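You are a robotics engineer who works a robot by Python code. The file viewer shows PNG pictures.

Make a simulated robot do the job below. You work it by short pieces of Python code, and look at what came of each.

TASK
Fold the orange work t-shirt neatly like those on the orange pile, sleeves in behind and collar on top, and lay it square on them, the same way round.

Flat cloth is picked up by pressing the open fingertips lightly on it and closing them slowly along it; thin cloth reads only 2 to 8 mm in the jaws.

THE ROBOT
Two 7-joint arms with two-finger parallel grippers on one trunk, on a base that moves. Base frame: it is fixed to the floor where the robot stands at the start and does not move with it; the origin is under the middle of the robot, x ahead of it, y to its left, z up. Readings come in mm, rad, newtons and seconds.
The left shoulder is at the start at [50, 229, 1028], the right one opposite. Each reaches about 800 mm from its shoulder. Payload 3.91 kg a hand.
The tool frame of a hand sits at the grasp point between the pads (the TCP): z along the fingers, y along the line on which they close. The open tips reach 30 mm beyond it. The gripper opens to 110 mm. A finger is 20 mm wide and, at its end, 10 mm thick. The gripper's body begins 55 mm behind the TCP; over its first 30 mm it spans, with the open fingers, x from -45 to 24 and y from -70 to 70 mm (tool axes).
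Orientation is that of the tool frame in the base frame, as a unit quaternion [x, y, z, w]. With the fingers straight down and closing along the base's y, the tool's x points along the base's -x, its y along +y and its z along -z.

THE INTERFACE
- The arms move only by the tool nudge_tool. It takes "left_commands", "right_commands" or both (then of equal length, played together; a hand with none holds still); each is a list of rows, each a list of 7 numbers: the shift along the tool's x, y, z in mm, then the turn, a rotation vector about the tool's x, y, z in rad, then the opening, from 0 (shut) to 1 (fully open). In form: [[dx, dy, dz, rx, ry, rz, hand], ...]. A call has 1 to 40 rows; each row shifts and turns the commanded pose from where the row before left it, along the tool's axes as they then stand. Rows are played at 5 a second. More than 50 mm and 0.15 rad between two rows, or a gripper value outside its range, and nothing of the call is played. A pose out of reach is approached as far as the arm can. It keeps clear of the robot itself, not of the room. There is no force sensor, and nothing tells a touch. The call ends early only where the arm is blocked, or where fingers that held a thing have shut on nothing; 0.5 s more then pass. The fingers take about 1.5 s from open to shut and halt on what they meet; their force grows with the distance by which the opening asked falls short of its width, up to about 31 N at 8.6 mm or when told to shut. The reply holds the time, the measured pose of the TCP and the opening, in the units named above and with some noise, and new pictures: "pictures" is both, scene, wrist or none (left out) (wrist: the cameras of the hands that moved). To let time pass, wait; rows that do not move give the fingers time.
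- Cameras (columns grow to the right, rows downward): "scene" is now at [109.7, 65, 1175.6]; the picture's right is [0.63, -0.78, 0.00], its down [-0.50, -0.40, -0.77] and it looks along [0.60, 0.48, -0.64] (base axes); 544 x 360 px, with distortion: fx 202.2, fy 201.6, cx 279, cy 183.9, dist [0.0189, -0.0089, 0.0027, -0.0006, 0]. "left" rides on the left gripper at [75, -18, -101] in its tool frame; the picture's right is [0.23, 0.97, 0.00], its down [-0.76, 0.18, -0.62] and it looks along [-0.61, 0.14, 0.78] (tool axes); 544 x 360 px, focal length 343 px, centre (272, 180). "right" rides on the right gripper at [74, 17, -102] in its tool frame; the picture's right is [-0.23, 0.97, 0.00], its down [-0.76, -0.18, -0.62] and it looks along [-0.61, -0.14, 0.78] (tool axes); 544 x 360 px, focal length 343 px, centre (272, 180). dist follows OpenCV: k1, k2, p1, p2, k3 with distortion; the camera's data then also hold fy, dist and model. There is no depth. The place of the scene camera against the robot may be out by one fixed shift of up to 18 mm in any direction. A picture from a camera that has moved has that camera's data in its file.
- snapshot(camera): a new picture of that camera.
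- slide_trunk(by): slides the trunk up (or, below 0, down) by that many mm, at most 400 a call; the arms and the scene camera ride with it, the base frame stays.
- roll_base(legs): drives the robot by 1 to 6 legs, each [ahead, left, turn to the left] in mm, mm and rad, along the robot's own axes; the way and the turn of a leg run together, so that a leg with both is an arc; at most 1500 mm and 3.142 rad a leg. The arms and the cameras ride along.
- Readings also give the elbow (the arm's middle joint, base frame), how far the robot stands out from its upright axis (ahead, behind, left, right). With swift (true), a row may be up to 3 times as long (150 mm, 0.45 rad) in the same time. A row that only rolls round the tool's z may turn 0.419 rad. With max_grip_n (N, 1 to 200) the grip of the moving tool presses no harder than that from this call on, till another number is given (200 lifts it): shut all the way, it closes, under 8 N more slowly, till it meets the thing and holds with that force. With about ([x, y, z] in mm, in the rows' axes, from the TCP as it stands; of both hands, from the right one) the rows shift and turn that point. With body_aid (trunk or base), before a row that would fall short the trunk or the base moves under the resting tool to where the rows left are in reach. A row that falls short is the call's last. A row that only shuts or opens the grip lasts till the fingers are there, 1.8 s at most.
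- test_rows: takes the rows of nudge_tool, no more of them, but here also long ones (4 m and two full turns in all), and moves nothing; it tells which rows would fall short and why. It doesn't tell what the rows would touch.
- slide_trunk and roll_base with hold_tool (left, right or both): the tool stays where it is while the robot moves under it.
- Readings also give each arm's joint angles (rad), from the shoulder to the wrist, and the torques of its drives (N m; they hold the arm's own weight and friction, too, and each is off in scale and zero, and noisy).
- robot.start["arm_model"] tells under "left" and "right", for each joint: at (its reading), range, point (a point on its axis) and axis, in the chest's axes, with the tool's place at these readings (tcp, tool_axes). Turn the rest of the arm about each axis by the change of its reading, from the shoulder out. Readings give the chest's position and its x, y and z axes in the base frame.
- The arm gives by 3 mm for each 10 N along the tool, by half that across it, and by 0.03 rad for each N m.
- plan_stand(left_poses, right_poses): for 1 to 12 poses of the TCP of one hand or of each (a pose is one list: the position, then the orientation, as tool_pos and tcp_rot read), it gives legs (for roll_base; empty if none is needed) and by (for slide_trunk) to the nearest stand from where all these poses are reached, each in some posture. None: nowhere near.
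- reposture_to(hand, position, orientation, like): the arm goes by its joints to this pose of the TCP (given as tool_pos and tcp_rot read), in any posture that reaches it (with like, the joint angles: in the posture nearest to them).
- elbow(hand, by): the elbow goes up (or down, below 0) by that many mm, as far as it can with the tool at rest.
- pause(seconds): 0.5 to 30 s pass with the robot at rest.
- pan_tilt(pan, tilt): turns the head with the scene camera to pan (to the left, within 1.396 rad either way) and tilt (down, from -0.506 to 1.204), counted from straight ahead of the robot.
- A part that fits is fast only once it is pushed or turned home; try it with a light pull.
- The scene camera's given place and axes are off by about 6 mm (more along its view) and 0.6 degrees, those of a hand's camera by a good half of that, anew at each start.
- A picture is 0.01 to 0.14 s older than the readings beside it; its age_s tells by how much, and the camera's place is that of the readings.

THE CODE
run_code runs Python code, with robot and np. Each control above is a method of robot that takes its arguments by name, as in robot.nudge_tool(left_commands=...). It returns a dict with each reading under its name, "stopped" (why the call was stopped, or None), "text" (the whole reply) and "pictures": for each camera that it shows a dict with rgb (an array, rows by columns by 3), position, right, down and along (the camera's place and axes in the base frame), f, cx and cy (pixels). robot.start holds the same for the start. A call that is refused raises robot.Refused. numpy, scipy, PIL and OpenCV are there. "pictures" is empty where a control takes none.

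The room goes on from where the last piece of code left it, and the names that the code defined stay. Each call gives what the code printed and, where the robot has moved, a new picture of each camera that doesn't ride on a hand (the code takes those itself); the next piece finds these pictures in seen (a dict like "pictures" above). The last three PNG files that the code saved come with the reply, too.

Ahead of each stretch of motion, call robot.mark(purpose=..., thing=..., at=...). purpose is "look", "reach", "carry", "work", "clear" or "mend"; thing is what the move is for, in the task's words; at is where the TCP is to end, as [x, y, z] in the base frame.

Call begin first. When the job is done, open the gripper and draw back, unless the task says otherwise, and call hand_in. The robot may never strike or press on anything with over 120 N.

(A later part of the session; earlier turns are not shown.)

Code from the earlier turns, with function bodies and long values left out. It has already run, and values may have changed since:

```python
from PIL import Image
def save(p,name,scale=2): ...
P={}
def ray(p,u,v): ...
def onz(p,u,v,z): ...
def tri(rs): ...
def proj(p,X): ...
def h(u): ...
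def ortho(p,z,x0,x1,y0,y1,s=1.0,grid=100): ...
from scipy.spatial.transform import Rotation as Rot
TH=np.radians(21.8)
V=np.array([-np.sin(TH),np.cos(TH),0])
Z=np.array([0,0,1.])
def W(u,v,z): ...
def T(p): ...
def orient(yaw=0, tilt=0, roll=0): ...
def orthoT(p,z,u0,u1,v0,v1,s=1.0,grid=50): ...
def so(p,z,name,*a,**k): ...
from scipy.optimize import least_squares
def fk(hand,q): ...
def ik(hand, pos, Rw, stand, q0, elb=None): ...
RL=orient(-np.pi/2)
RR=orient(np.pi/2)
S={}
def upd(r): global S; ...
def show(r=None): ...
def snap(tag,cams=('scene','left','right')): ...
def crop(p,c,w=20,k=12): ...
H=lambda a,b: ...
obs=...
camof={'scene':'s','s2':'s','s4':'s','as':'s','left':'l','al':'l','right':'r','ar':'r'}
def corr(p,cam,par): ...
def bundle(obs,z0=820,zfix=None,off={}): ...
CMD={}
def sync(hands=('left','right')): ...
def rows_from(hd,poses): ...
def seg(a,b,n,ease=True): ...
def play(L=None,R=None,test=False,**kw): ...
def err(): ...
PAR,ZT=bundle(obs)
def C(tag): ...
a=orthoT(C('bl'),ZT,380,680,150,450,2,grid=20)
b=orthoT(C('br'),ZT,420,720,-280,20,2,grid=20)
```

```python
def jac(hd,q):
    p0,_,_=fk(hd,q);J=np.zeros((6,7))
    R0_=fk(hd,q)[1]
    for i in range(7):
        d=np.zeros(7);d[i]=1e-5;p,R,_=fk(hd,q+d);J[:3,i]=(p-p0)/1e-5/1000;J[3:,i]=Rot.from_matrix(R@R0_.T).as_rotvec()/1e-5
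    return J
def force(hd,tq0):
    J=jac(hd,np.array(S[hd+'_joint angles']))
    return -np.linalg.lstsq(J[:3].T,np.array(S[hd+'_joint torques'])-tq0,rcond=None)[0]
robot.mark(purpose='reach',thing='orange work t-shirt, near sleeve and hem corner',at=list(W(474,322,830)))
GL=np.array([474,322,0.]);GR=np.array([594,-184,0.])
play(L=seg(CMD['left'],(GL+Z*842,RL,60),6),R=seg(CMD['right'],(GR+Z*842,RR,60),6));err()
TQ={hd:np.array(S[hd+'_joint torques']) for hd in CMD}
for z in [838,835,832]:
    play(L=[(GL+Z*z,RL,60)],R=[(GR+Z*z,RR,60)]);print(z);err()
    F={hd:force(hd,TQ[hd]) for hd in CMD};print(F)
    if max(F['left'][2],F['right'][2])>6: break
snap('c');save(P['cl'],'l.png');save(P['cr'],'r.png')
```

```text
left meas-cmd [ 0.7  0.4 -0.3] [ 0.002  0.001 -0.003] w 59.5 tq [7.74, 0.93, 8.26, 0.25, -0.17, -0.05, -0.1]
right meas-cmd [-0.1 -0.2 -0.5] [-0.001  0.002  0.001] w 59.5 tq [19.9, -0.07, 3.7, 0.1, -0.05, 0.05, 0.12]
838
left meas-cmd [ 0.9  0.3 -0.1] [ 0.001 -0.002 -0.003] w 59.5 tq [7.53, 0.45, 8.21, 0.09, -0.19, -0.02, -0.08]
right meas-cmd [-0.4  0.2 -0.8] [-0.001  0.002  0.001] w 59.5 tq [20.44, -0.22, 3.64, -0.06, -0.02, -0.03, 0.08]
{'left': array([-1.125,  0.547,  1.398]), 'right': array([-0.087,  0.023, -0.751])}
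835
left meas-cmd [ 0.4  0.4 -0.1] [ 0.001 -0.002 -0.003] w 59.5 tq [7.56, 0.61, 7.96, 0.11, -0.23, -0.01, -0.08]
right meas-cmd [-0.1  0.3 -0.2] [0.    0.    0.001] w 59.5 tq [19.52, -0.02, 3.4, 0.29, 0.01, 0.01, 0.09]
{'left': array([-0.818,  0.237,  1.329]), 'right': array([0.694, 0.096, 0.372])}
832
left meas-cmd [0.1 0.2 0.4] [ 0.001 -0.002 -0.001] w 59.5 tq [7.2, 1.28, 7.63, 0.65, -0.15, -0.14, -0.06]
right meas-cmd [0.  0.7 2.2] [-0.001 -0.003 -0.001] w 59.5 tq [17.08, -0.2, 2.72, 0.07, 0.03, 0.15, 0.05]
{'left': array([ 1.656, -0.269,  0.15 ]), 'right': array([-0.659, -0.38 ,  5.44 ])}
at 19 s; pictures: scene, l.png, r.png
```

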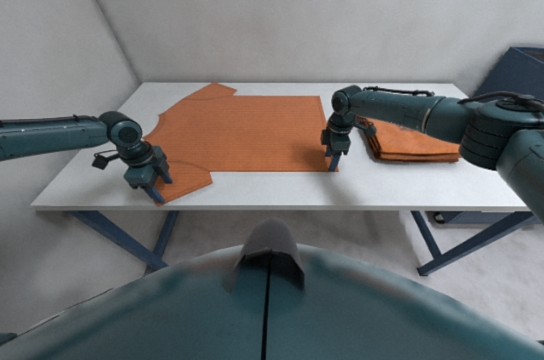

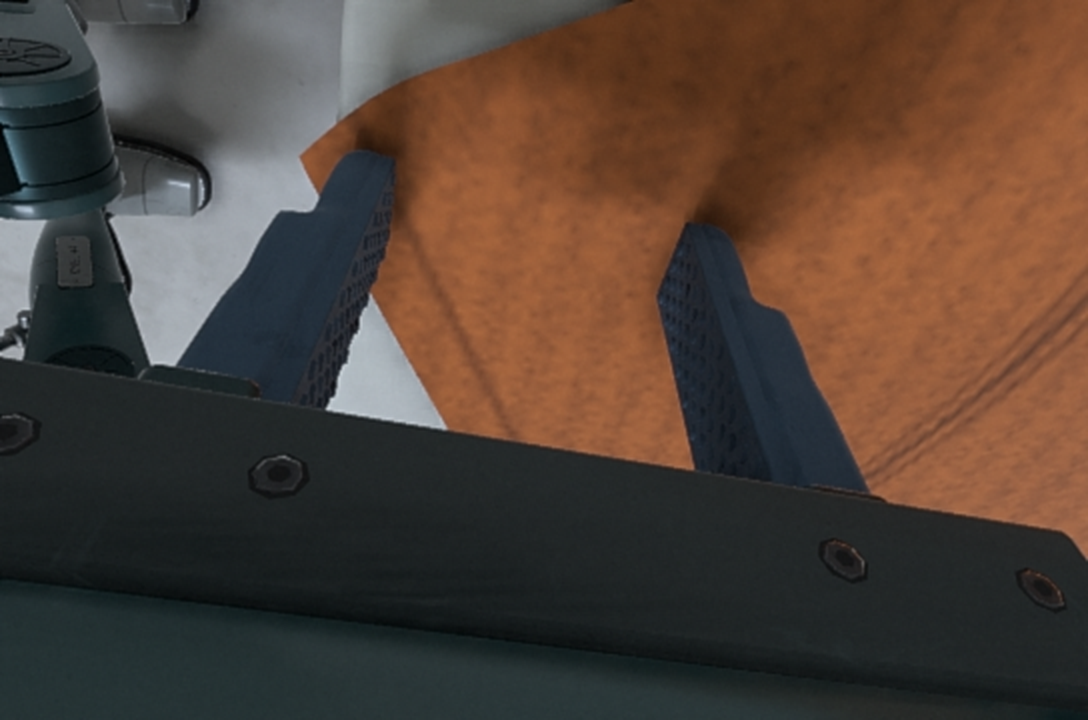

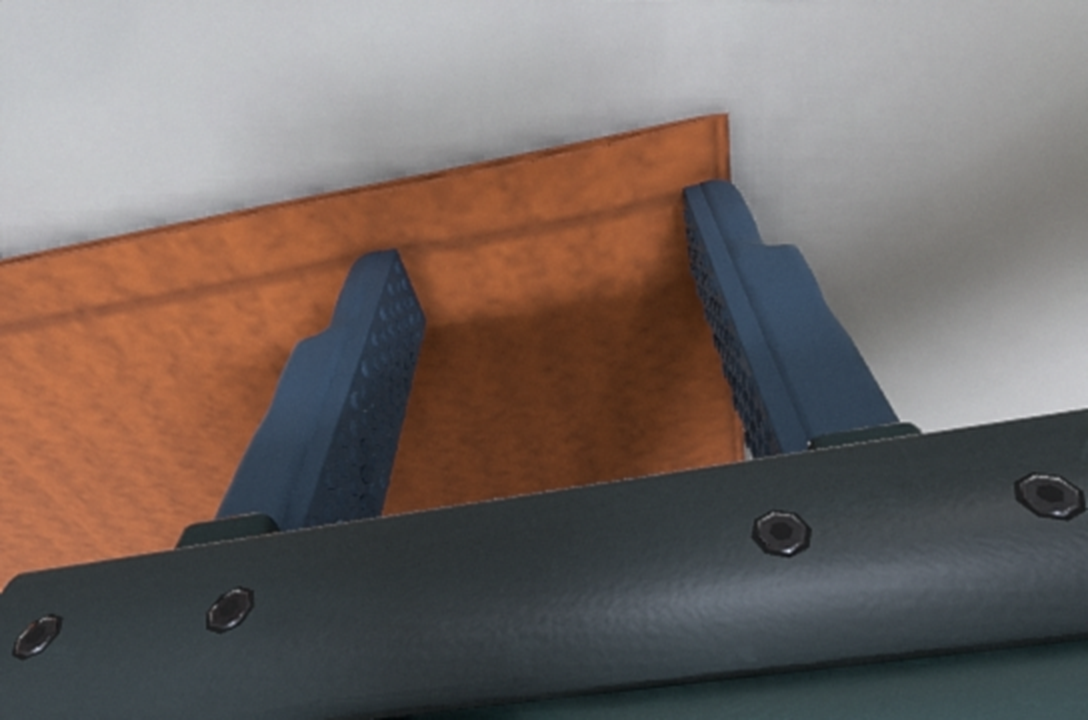

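```python
for z in [829.5,827.5,825.5]:
    play(L=[(GL+Z*z,RL,60)]);print(z);err()
    F={hd:force(hd,TQ[hd]) for hd in CMD};print(F)
    if T(S['left_tool_pos'])[2]-z>1.7: break
```

```text
829.5
left meas-cmd [0.1 0.2 2.4] [ 0.002 -0.003 -0.001] w 59.5 tq [6.25, 0.52, 6.57, 0.24, -0.09, -0.05, -0.09]
right meas-cmd [0.  0.7 2.3] [-0.001 -0.003  0.002] w 59.5 tq [16.84, -0.51, 2.75, -0.23, 0.03, 0.11, 0.03]
{'left': array([-0.215,  0.294,  4.485]), 'right': array([-1.534, -0.741,  6.342])}
at 20 s; pictures: scene
```

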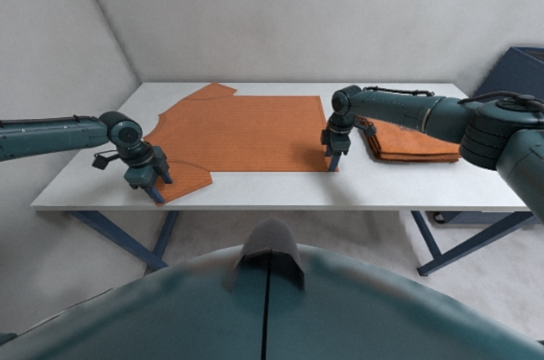

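```python
def pinch_poses(hd,dirv,n=9,gend=6):
    p,R,g=CMD[hd];out=[]
    for i in range(1,n+1):
        gi=g+(gend-g)*i/n
        out.append((p+np.array(dirv,float)*(g-gi)/2,R,gi if i<n else 0))
    out+= [(out[-1][0],R,0)]*2
    return out
robot.mark(purpose='work',thing='pinch the near edge of the t-shirt',at=list(W(501,322,830)))
play(L=pinch_poses('left',(1,0,0)),R=pinch_poses('right',(1,0,0)));err()
snap('d');save(P['dl'],'l.png');save(P['dr'],'r.png')
```

```text
left meas-cmd [-0.1  0.1  2.3] [ 0.001 -0.002 -0.001] w 4.5 tq [7.46, 0.81, 6.92, -0.1, -0.32, 0.06, -0.07]
right meas-cmd [-0.4  0.8  3.2] [-0.002 -0.004  0.002] w 4.2 tq [17.44, -0.44, 1.64, -0.12, -0.13, 0.19, 0.08]
at 22 s; pictures: scene, l.png, r.png
```

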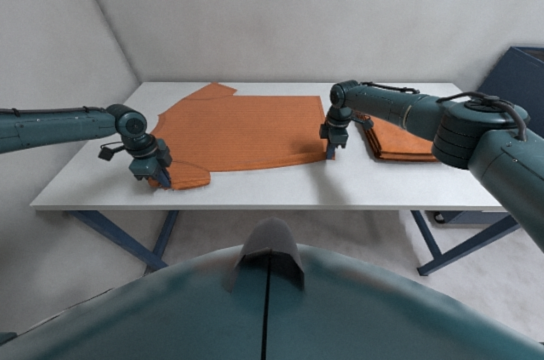

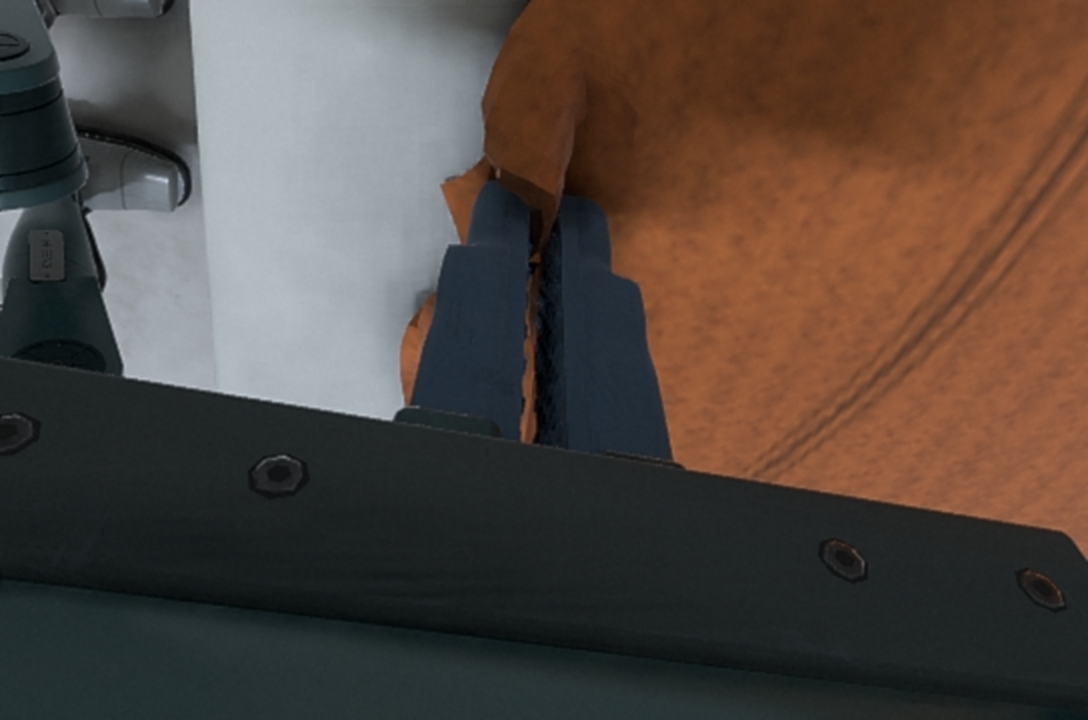

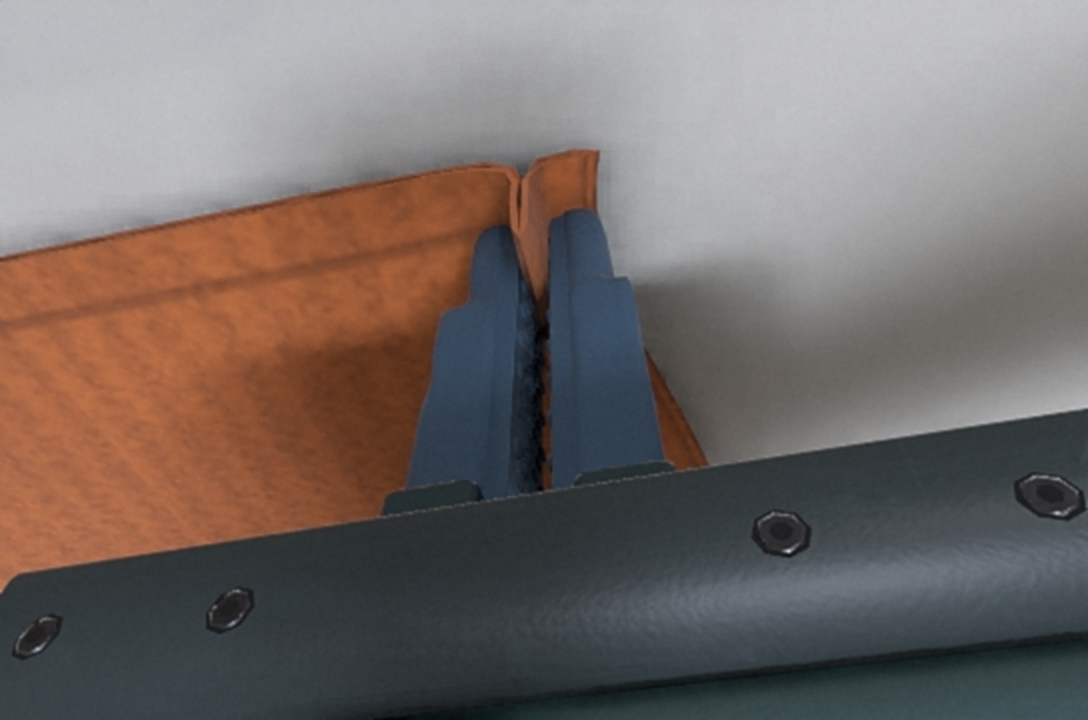

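```python
def path(hd,pts,n,Rs=None,gs=None,ease=True,knots=None):
    # smooth curve from the commanded pose through pts
    from scipy.interpolate import PchipInterpolator
    p0,R0_,g0=CMD[hd];Pn=np.array([p0]+[np.array(p,float) for p in pts])
    if knots is None:
        d=np.r_[0,np.cumsum(np.maximum(np.linalg.norm(np.diff(Pn,axis=0),axis=1),1e-3))];d/=d[-1]
    else: d=np.r_[0,knots]
    f=PchipInterpolator(d,Pn)
    Rs=Rs or [R0_]*len(pts);gs=gs or [g0]*len(pts)
    rv=[np.zeros(3)]+[(R*R0_.inv()).as_rotvec() for R in Rs]
    fr=PchipInterpolator(d,np.array(rv));fg=PchipInterpolator(d,np.array([g0]+list(gs),float))
    out=[]
    for i in range(1,n+1):
        s=i/n
        if ease: s=0.6*s+0.4*(3*s*s-2*s**3)
        out.append((f(s),Rot.from_rotvec(fr(s))*R0_,float(fg(s))))
    return out
robot.mark(purpose='work',thing='draw the t-shirt nearer',at=list(W(298,322,850)))
Lp=path('left',[(485,323,846),(298,324,850)],14);Rp=path('right',[(605,-185,848),(418,-186,852)],14)
play(L=Lp,R=Rp,test=True)
play(L=Lp,R=Rp);err();show()
snap('e');so(C('es'),802,'o1.png',250,1100,-700,750,0.95);save(P['es'],'s.png')
```

```text
every row is in reach
left meas-cmd [ 0.4  0.8 -1. ] [ 0.001 -0.004 -0.003] w 4.2 tq [3.45, 0.43, 6.49, 1.76, -0.01, -0.28, -0.12]
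right meas-cmd [-0.8  0.3 -0.6] [-0.002  0.003 -0.001] w 4.2 tq [14.32, -0.2, 4.46, 0.32, 0.07, -0.19, 0.0]
t 25.3 stopped None
left T [298.4 324.8 849. ] w 4.2 q [1.592, 1.429, -2.068, 2.283, 1.244, -1.213, -0.661] tq [3.45, 0.43, 6.49, 1.76, -0.01, -0.28, -0.12] elb [ 112.  534. 1150.]
right T [ 417.2 -185.7  851.4] w 4.2 q [1.513, 0.784, -1.881, 1.895, 1.414, -1.257, -0.429] tq [14.32, -0.2, 4.46, 0.32, 0.07, -0.19, 0.0] elb [ 282. -435. 1138.]
chest [  -0.    -0.1 1157.9] head rel -0.0011 [0.2, 0.4, 0.379] [470.0, 300.0, 600.0, 500.0]
at 25 s; pictures: scene, o1.png, s.png
```

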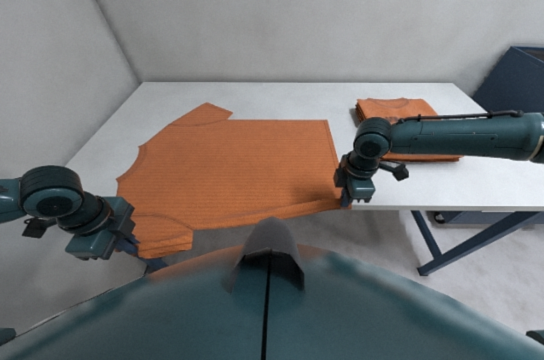

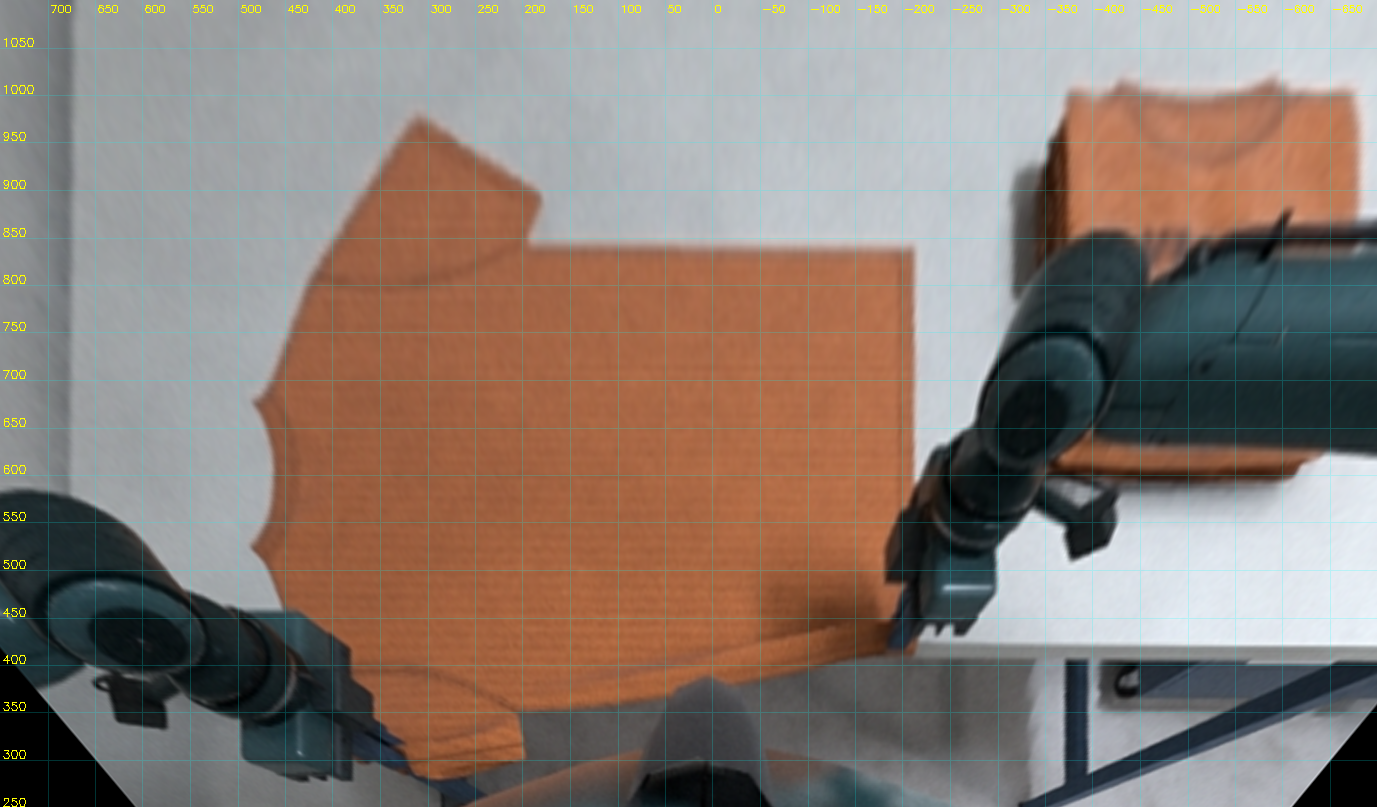

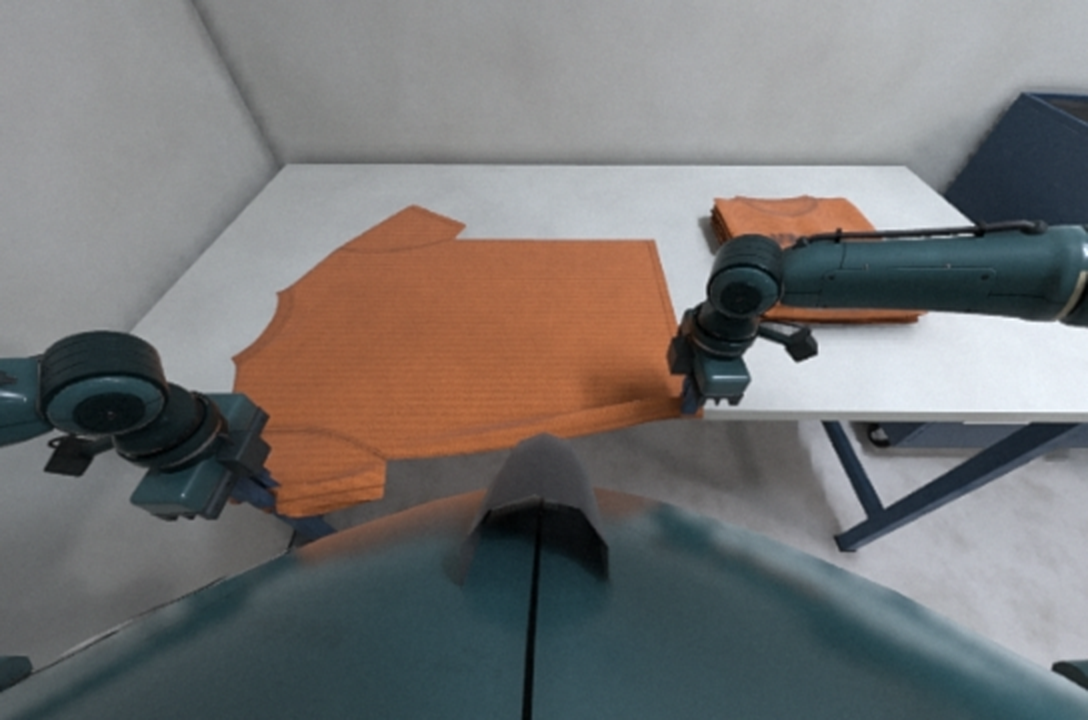

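```python
save(P['el'],'l.png');save(P['er'],'r.png')
for v in [30,60]:
  for u in [860,900,930,950]:
    r=robot.plan_stand(left_poses=[list(W(u,v+229,880))+list(RL.as_quat())],right_poses=[list(W(u,v-229,880))+list(RR.as_quat())])
    print(v,u,r['legs'],r['by'])
def tcp_from_tip(tip,R): return np.array(tip,float)-T(R.apply([0,0,30.]))
def Rl(t): return Rot.from_rotvec(-V*t)*RL   # t>0: fingers lean away from robot
def Rr(t): return Rot.from_rotvec(-V*t)*RR
print(T(Rl(-0.7).apply([0,0,1])))
def arcA(ph):
    t=-0.8*min(1,ph/np.pi*1.15)
    L=tcp_from_tip((453-155*np.cos(ph),324,820+135*np.sin(ph)),Rl(t));R=tcp_from_tip((454-36*np.cos(ph),-186,822+32*np.sin(ph)),Rr(t))
    return (L,Rl(t),0),(R,Rr(t),0)
for st,phs in [((0,0,0,1158),[0,.8,1.57,1.9,2.2]),((240,40,0,1158),[1.57,1.9,2.2,2.7,3.14]),((285,40,0,1158),[1.9,2.2,2.7,3.14])]:
    for i,hd in enumerate(['left','right']):
        q=np.array(S[hd+'_joint angles'])
        for ph in phs:
            p=arcA(ph)[i];q,e,el=ik(hd,p[0],p[1],st,q);print(st[0],hd,ph,p[0].round(),q.round(2),round(e,1),el.round())
```

```text
30 860 [[300.0, 0.0, 0.0]] -100.0
30 900 [[300.0, 0.0, 0.0]] -100.0
30 930 None None
30 950 None None
60 860 [[300.0, 75.0, 0.0]] -100.0
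60 900 [[300.0, 75.0, 0.0]] -100.0
60 930 [[300.0, 75.0, 0.0]] -100.0
60 950 None None
[-0.644 -0.    -0.765]
0 left 0 [298. 324. 850.] [ 1.59  1.43 -2.07  2.28  1.25 -1.22 -0.66] 0.0 [ 112.  533. 1150.]
0 left 0.8 [352. 324. 946.] [ 1.78  1.24 -1.91  2.01  1.74 -1.59 -0.81] 0.0 [ 169.  515. 1176.]
0 left 1.57 [466. 324. 982.] [ 1.73  0.81 -1.85  1.3   1.93 -1.85 -1.09] 0.0 [ 276.  440. 1188.]
0 left 1.9 [519. 324. 973.] [ 1.64  0.54 -1.87  0.8   1.93 -1.97 -1.32] 0.0 [ 325.  373. 1172.]
0 left 2.2 [562. 324. 953.] [ 1.59  0.22 -2.55  0.25  2.47 -1.99 -1.66] 22.5 [ 355.  286. 1148.]
0 right 0 [ 418. -186.  852.] [ 1.51  0.79 -1.88  1.9   1.41 -1.25 -0.43] 0.0 [ 281. -436. 1139.]
0 right 0.8 [ 436. -186.  874.] [ 1.52  0.7  -1.81  1.65  1.7  -1.44 -0.64] 0.0 [ 300. -413. 1140.]
0 right 1.57 [ 467. -186.  881.] [ 1.48  0.53 -1.77  1.27  1.87 -1.66 -0.85] 0.0 [ 326. -369. 1128.]
0 right 1.9 [ 481. -186.  878.] [ 1.45  0.43 -1.77  1.06  1.92 -1.76 -0.95] 0.0 [ 337. -341. 1119.]
0 right 2.2 [ 493. -186.  872.] [ 1.41  0.32 -1.77  0.83  1.94 -1.85 -1.06] 0.0 [ 346. -309. 1107.]
240 left 1.57 [466. 324. 982.] [ 1.85  1.35 -1.89  2.37  1.97 -1.73 -0.54] 0.0 [ 375.  567. 1176.]
240 left 1.9 [519. 324. 973.] [ 1.79  1.18 -1.91  2.11  2.02 -1.75 -0.64] 0.0 [ 424.  548. 1181.]
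240 left 2.2 [562. 324. 953.] [ 1.71  1.03 -1.92  1.87  2.04 -1.78 -0.75] 0.0 [ 465.  525. 1176.]
240 left 2.7 [614. 324. 899.] [ 1.55  0.8  -1.95  1.47  2.07 -1.82 -0.94] 0.0 [ 518.  479. 1146.]
240 left 3.14 [630. 324. 841.] [ 1.43  0.7  -1.97  1.28  2.03 -1.76 -1.05] 0.0 [ 536.  455. 1116.]
240 right 1.57 [ 467. -186.  881.] [ 1.52  1.08 -1.95  2.31  1.7  -1.44 -0.39] 0.0 [ 451. -454. 1143.]
240 right 1.9 [ 481. -186.  878.] [ 1.51  1.03 -1.94  2.19  1.81 -1.48 -0.47] 0.0 [ 466. -445. 1139.]
240 right 2.2 [ 493. -186.  872.] [ 1.48  0.97 -1.94  2.08  1.88 -1.52 -0.53] 0.0 [ 479. -435. 1134.]
240 right 2.7 [ 508. -186.  857.] [ 1.42  0.88 -1.94  1.89  1.99 -1.59 -0.64] 0.0 [ 498. -416. 1119.]
240 right 3.14 [ 512. -186.  843.] [ 1.39  0.86 -1.95  1.84  1.98 -1.57 -0.66] 0.0 [ 502. -411. 1112.]
285 left 1.9 [519. 324. 973.] [ 1.81  1.28 -1.93  2.28  2.   -1.74 -0.57] 0.0 [ 439.  561. 1176.]
285 left 2.2 [562. 324. 953.] [ 1.74  1.14 -1.95  2.05  2.03 -1.75 -0.68] 0.0 [ 482.  542. 1175.]
285 left 2.7 [614. 324. 899.] [ 1.57  0.91 -1.98  1.68  2.06 -1.76 -0.85] 0.0 [ 539.  503. 1151.]
285 left 3.14 [630. 324. 841.] [ 1.45  0.81 -2.    1.51  2.01 -1.69 -0.95] 0.0 [ 558.  482. 1123.]
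285 right 1.9 [ 481. -186.  878.] [ 1.49  1.09 -1.98  2.34  1.74 -1.44 -0.38] 0.0 [ 493. -456. 1138.]
285 right 2.2 [ 493. -186.  872.] [ 1.47  1.04 -1.98  2.23  1.82 -1.47 -0.45] 0.0 [ 506. -447. 1133.]
285 right 2.7 [ 508. -186.  857.] [ 1.41  0.95 -1.98  2.05  1.94 -1.52 -0.56] 0.0 [ 526. -431. 1119.]
285 right 3.14 [ 512. -186.  843.] [ 1.38  0.93 -1.98  2.    1.93 -1.51 -0.58] 0.0 [ 530. -426. 1113.]
at 26 s; pictures: scene, l.png, r.png
```

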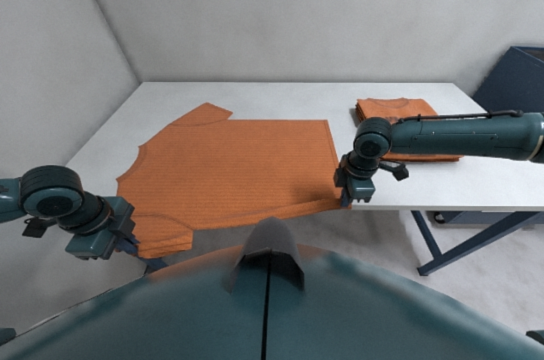

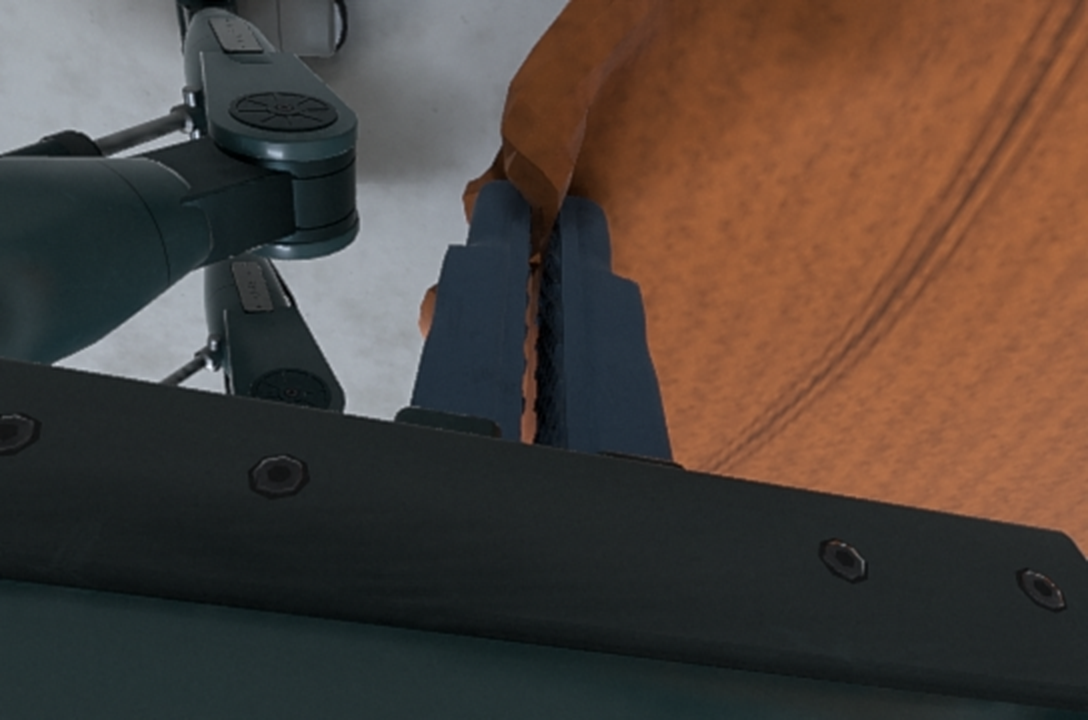

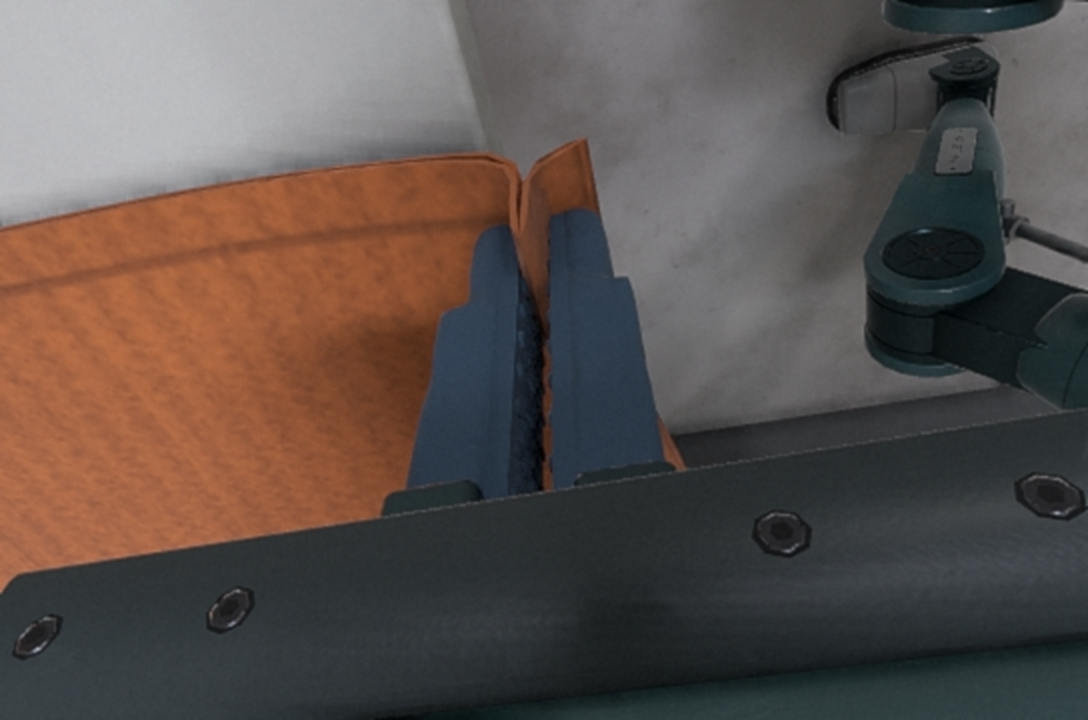

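```python
robot.mark(purpose='work',thing='fold the near side and sleeve in',at=list(W(*arcA(1.85)[0][0])))
n=13;ss=np.arange(1,n+1)/n;ph=1.85*(0.7*ss+0.3*(3*ss**2-2*ss**3))
Lp=[arcA(x)[0] for x in ph];Rp=[arcA(x)[1] for x in ph]
r=play(L=Lp,R=Rp,test=True)
if 'every row' in r['text']:
    play(L=Lp,R=Rp);err()
    snap('f');save(P['fs'],'s0.png')
    upd(robot.roll_base(legs=[[275,30,0]],hold_tool='both'));show();err()
    snap('g');save(P['gl'],'l.png');save(P['gr'],'r.png')
```

```text
every row is in reach
left meas-cmd [-0.3 -0.   0.1] [-0.003 -0.002 -0.006] w 4.2 tq [10.52, 0.81, 5.88, -0.96, -0.13, -0.49, -0.02]
right meas-cmd [-0.8  0.3  0.2] [ 0.006  0.002 -0.001] w 4.2 tq [19.17, -0.33, 3.52, 0.04, 0.18, -0.39, 0.13]
t 35.1 stopped None
left T [510.7 324.3 974.9] w 4.2 q [1.859, 1.316, -1.958, 2.279, 1.991, -1.763, -0.611] tq [4.01, -1.45, 6.62, 0.63, 0.39, -0.43, -0.05] elb [ 420.  554. 1177.]
right T [ 477.7 -185.6  878.2] w 4.2 q [1.447, 1.054, -1.909, 2.327, 1.74, -1.456, -0.344] tq [9.84, -0.12, 2.97, 1.58, 0.41, -0.18, 0.09] elb [ 490. -460. 1129.]
chest [ 273.8   30.3 1156.8] head rel -0.0025 [247.2, 131.5, 0.381] [390.0, 300.0, 590.0, 550.0]
left meas-cmd [-0.5  0.3 -0.6] [ 0.002 -0.003 -0.009] w 4.2 tq [4.01, -1.45, 6.62, 0.63, 0.39, -0.43, -0.05]
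right meas-cmd [-1.6  0.4 -0.3] [-0.001  0.003 -0.002] w 4.2 tq [9.84, -0.12, 2.97, 1.58, 0.41, -0.18, 0.09]
at 35 s; pictures: scene, s0.png, l.png, r.png
```

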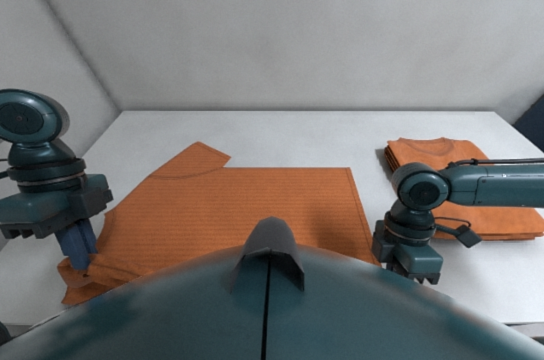

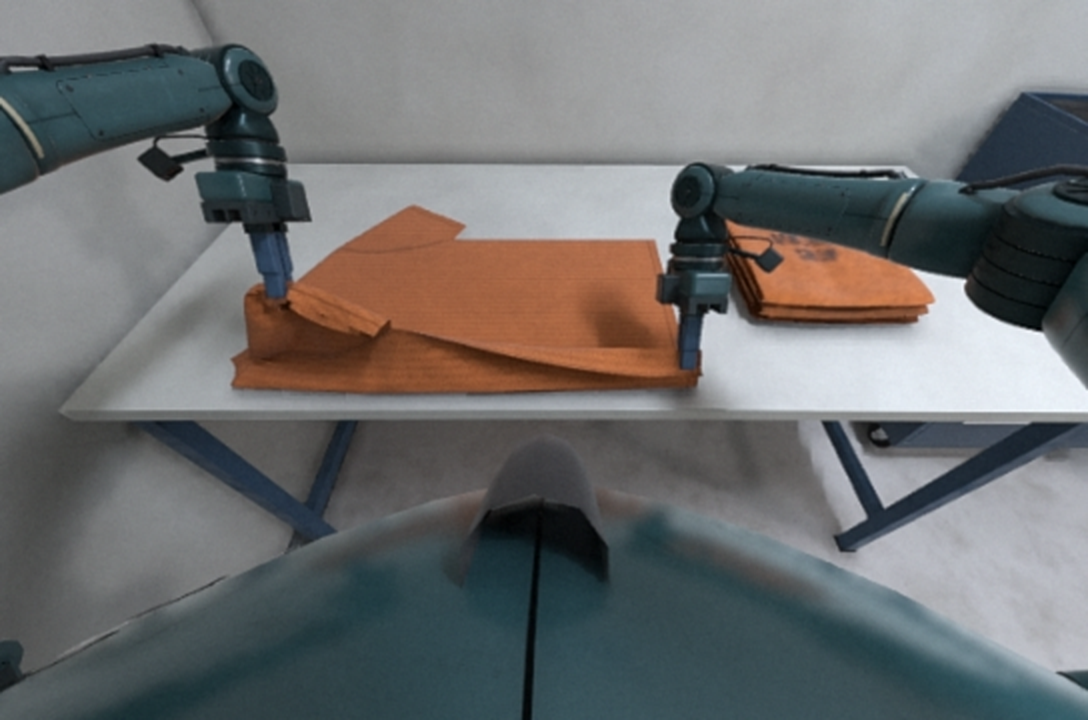

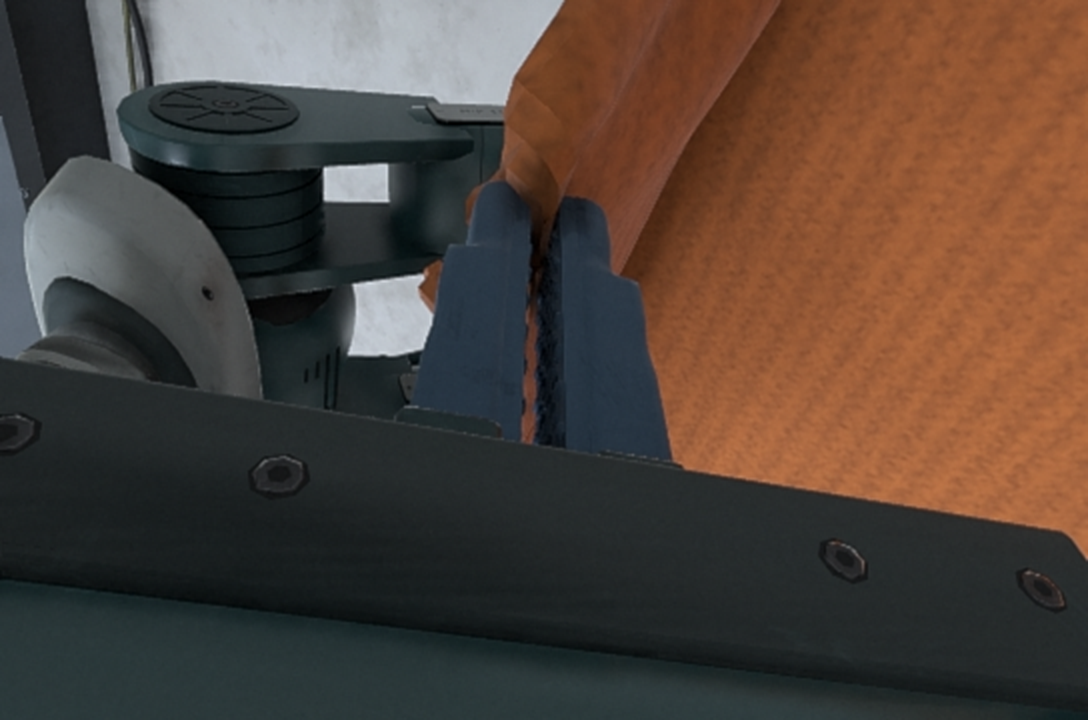

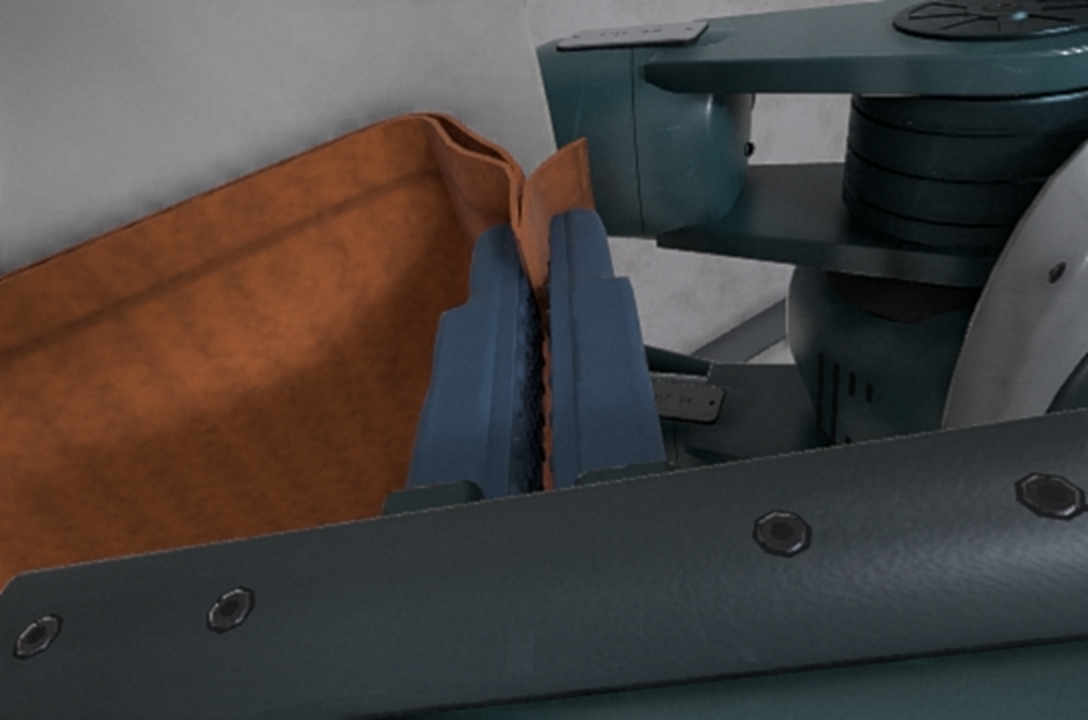

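```python
sync()
for hd in CMD: CMD[hd][2]=0
robot.mark(purpose='work',thing='fold the near side and sleeve in',at=list(W(*arcA(np.pi)[0][0])))
n=9;ss=np.arange(1,n+1)/n;ph=1.85+(np.pi-1.85)*(0.5*ss+0.5*(3*ss**2-2*ss**3))
Lp=[arcA(x)[0] for x in ph];Rp=[arcA(x)[1] for x in ph]
r=play(L=Lp,R=Rp,test=True)
if 'every row' in r['text']:
    play(L=Lp,R=Rp);err()
    snap('h')
    def open_poses(hd,dirv,g1,n):
        p,R,g=CMD[hd];g0=5
        return [(p+np.array(dirv)*((g1-g0)*i/n)/2,R,g0+(g1-g0)*i/n) for i in range(1,n+1)]
    d=np.array([-np.cos(.8),0,np.sin(.8)])
    robot.mark(purpose='clear',thing='near side of the t-shirt',at=list(W(*(CMD['left'][0]+d*30))))
    play(L=open_poses('left',d,65,6),R=open_poses('right',d,65,6));err()
    snap('i')
    Image.fromarray(np.vstack([np.hstack([P['hl']['rgb'],P['hr']['rgb']]),np.hstack([P['il']['rgb'],P['ir']['rgb']])])).resize((1632,1080),Image.LANCZOS).save('w.png')
```

```text
every row is in reach
left meas-cmd [ 0.6 -0.4 -0.6] [-0.002  0.002  0.002] w 4.2 tq [7.99, 1.88, 6.89, 0.7, 0.27, -0.61, -0.05]
right meas-cmd [ 0.2  0.1 -0.1] [0.003 0.003 0.002] w 4.2 tq [12.78, 0.39, 3.55, 1.61, 0.56, -0.49, 0.09]
left meas-cmd [-0.   0.4 -0.5] [-0.002 -0.001  0.002] w 64.8 tq [7.31, 0.59, 7.09, 0.46, 0.59, -0.7, -0.12]
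right meas-cmd [ 0.  -0.2 -0.2] [-0.003 -0.002 -0.003] w 64.8 tq [11.6, 0.17, 3.43, 1.9, 0.62, -0.29, 0.11]
at 39 s; pictures: scene, w.png
```

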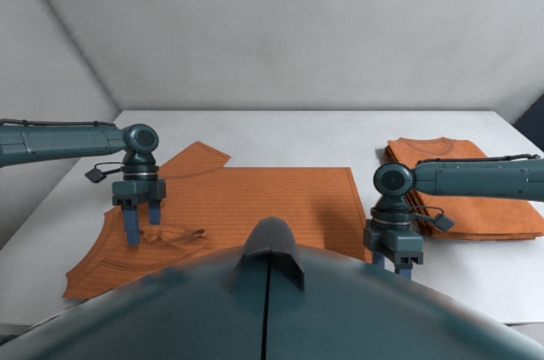

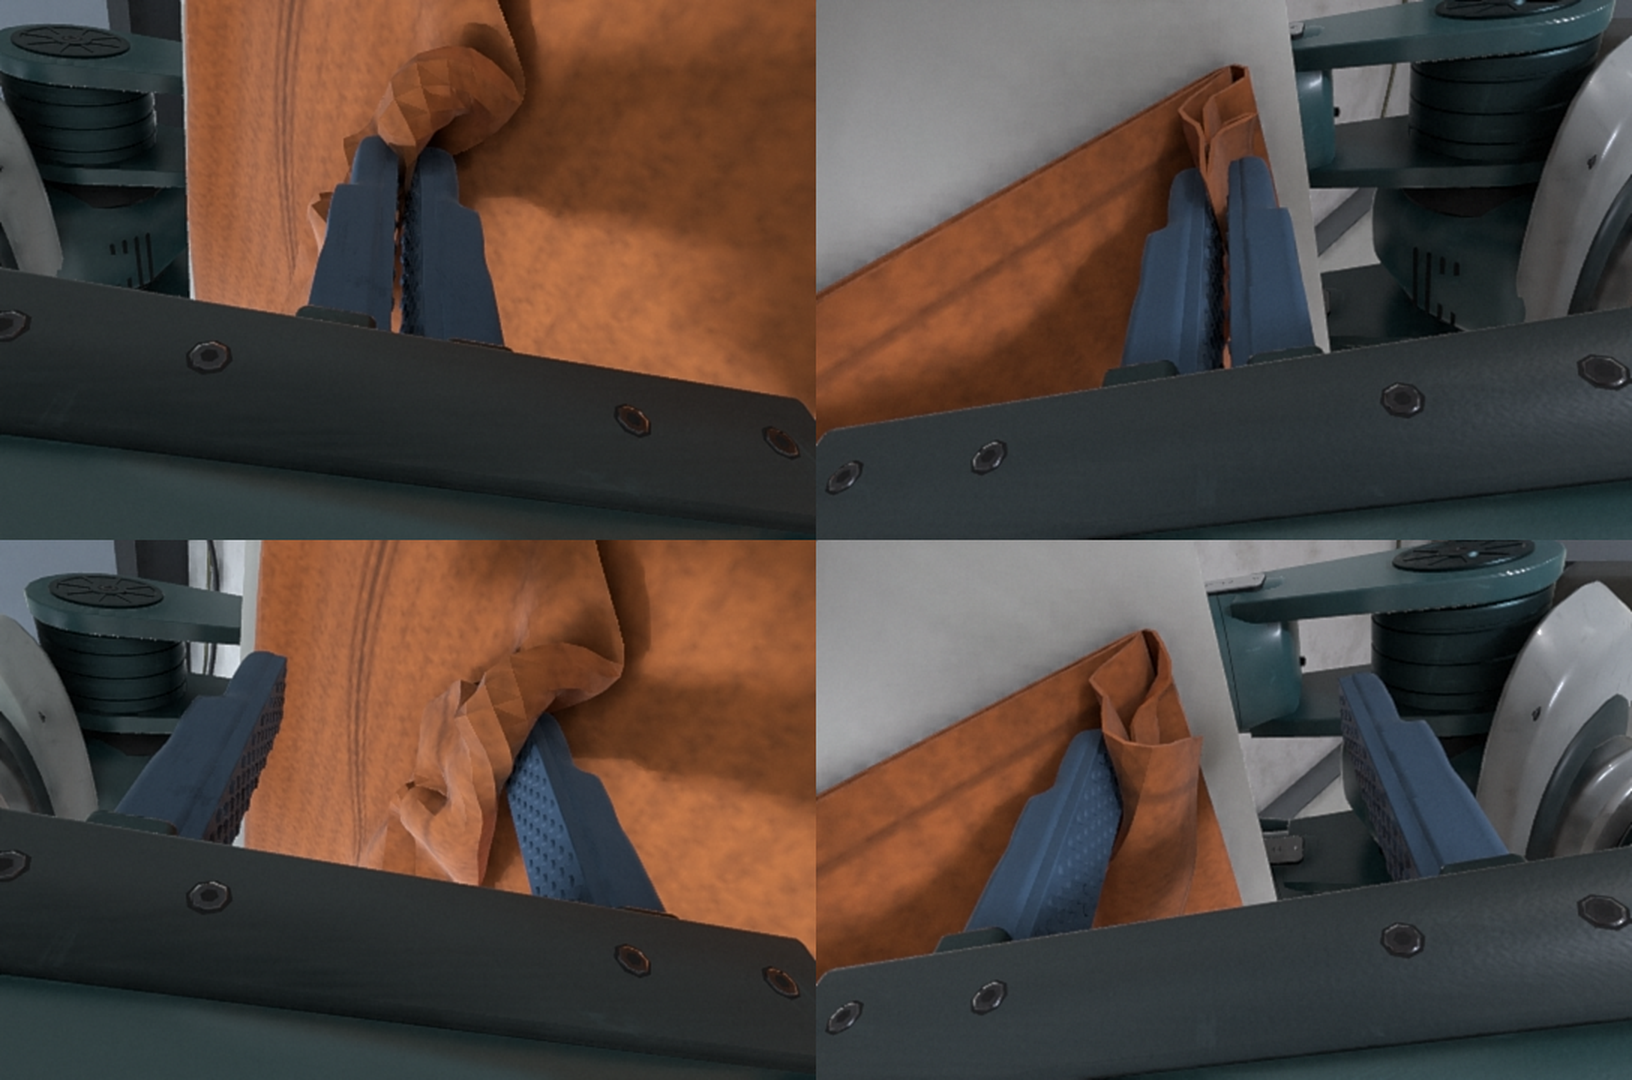

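```python
def tipof(hd):
    p,R,g=CMD[hd];return p+T(R.apply([0,0,30.]))
def sweep(hd,Rf,t0,low0,du,zend,g,n,sgn=1):
    # low finger (leading) slides on by du while the hand rights itself
    out=[]
    for i in range(1,n+1):
        s=i/n;t=t0*(1-min(1,s*1.0));R=Rf(t)
        low=np.array(low0,float)+np.array([sgn*du*s,0,(zend-low0[2])*s])
        d=np.array([-sgn*np.cos(t),0,abs(np.sin(t))])
        out.append((tcp_from_tip(low+d*g/2,R),R,g))
    return out
lowL=tipof('left')-d*32.5;lowR=tipof('right')-d*32.5;print(lowL,lowR)
robot.mark(purpose='clear',thing='near side of the t-shirt',at=list(W(610,324,846)))
play(L=sweep('left',Rl,-.8,lowL,30,815,65,7),R=sweep('right',Rr,-.8,lowR,40,819,65,7));err()
snap('j')
def wr(tag,name='w.png'): Image.fromarray(np.hstack([P[tag+'l']['rgb'],P[tag+'r']['rgb']])).resize((1632,540),Image.LANCZOS).save(name)
wr('j');print(CMD['left'][0],CMD['right'][0])
```

```text
[609.742 324.    818.207] [ 491.742 -186.     820.207]
left meas-cmd [ 0.3 -0.2 -0.2] [-0.001  0.002 -0.001] w 64.8 tq [4.93, 1.25, 6.99, 2.25, -0.25, -0.12, -0.03]
right meas-cmd [-0.6  0.2  3.3] [-0.     0.111  0.004] w 64.8 tq [8.48, 0.08, 2.53, 2.04, 0.13, 0.0, 0.0]
[607.242 324.    845.   ] [ 499.242 -186.     849.   ]
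at 41 s; pictures: scene, w.png
```

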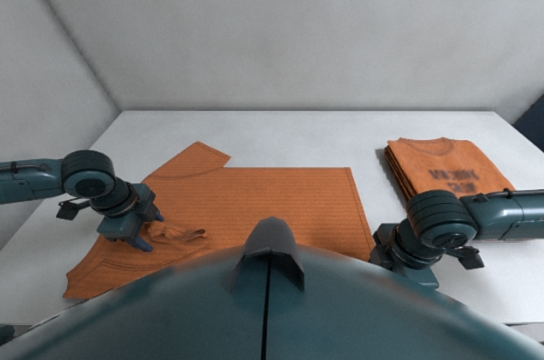

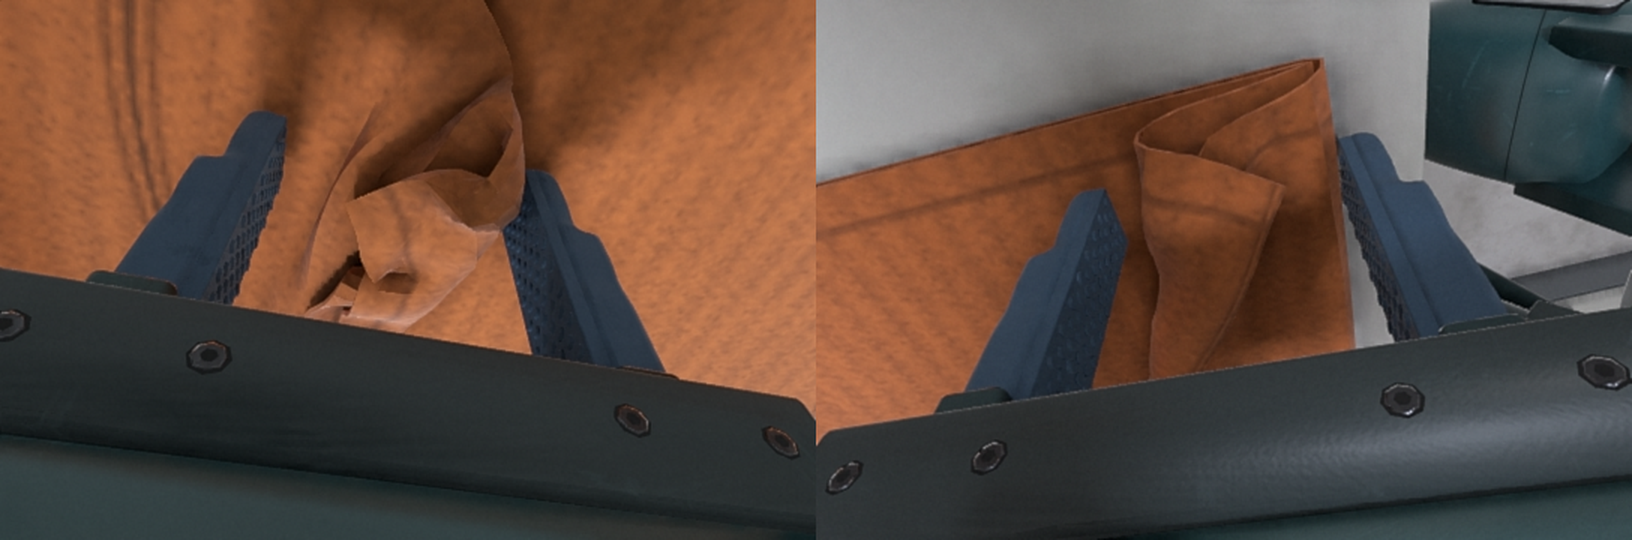

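```python
print(S['text'][:300]);sync()
robot.mark(purpose='work',thing='smooth the folded-in near side',at=list(W(720,324,850)))
Lp=path('left',[(660,324,844),(725,324,848)],10,gs=[65,65]);Rp=path('right',[(545,-186,849),(620,-186,850)],10,Rs=[RR,RR],gs=[65,65])
play(L=Lp,R=Rp);err();snap('k');wr('k');save(P['ks'],'s.png')
```

```text
time: 40.9
left_tool_pos: [443.8, 526.3, 844.8]
left_tcp_rot: [0.561, 0.828, -0.001, 0.0]
left_gripper_width: 64.8
left_joint angles: [1.618, 1.239, -2.082, 2.19, 1.3, -1.189, -0.569]
left_joint torques: [4.93, 1.25, 6.99, 2.25, -0.25, -0.12, -0.03]
left_elbow: [209.1, 671.9, 1151.8]
right_tool_pos:
left meas-cmd [-0.6  1.   1.1] [0. 0. 0.] w 64.8 tq [7.16, 1.04, 8.27, 0.81, -0.25, -0.01, -0.03]
right meas-cmd [-0.  -0.3 -0.5] [-0.     0.    -0.001] w 64.8 tq [12.85, 0.21, 4.23, 1.04, 0.07, -0.11, 0.0]
at 43 s; pictures: scene, w.png, s.png
```

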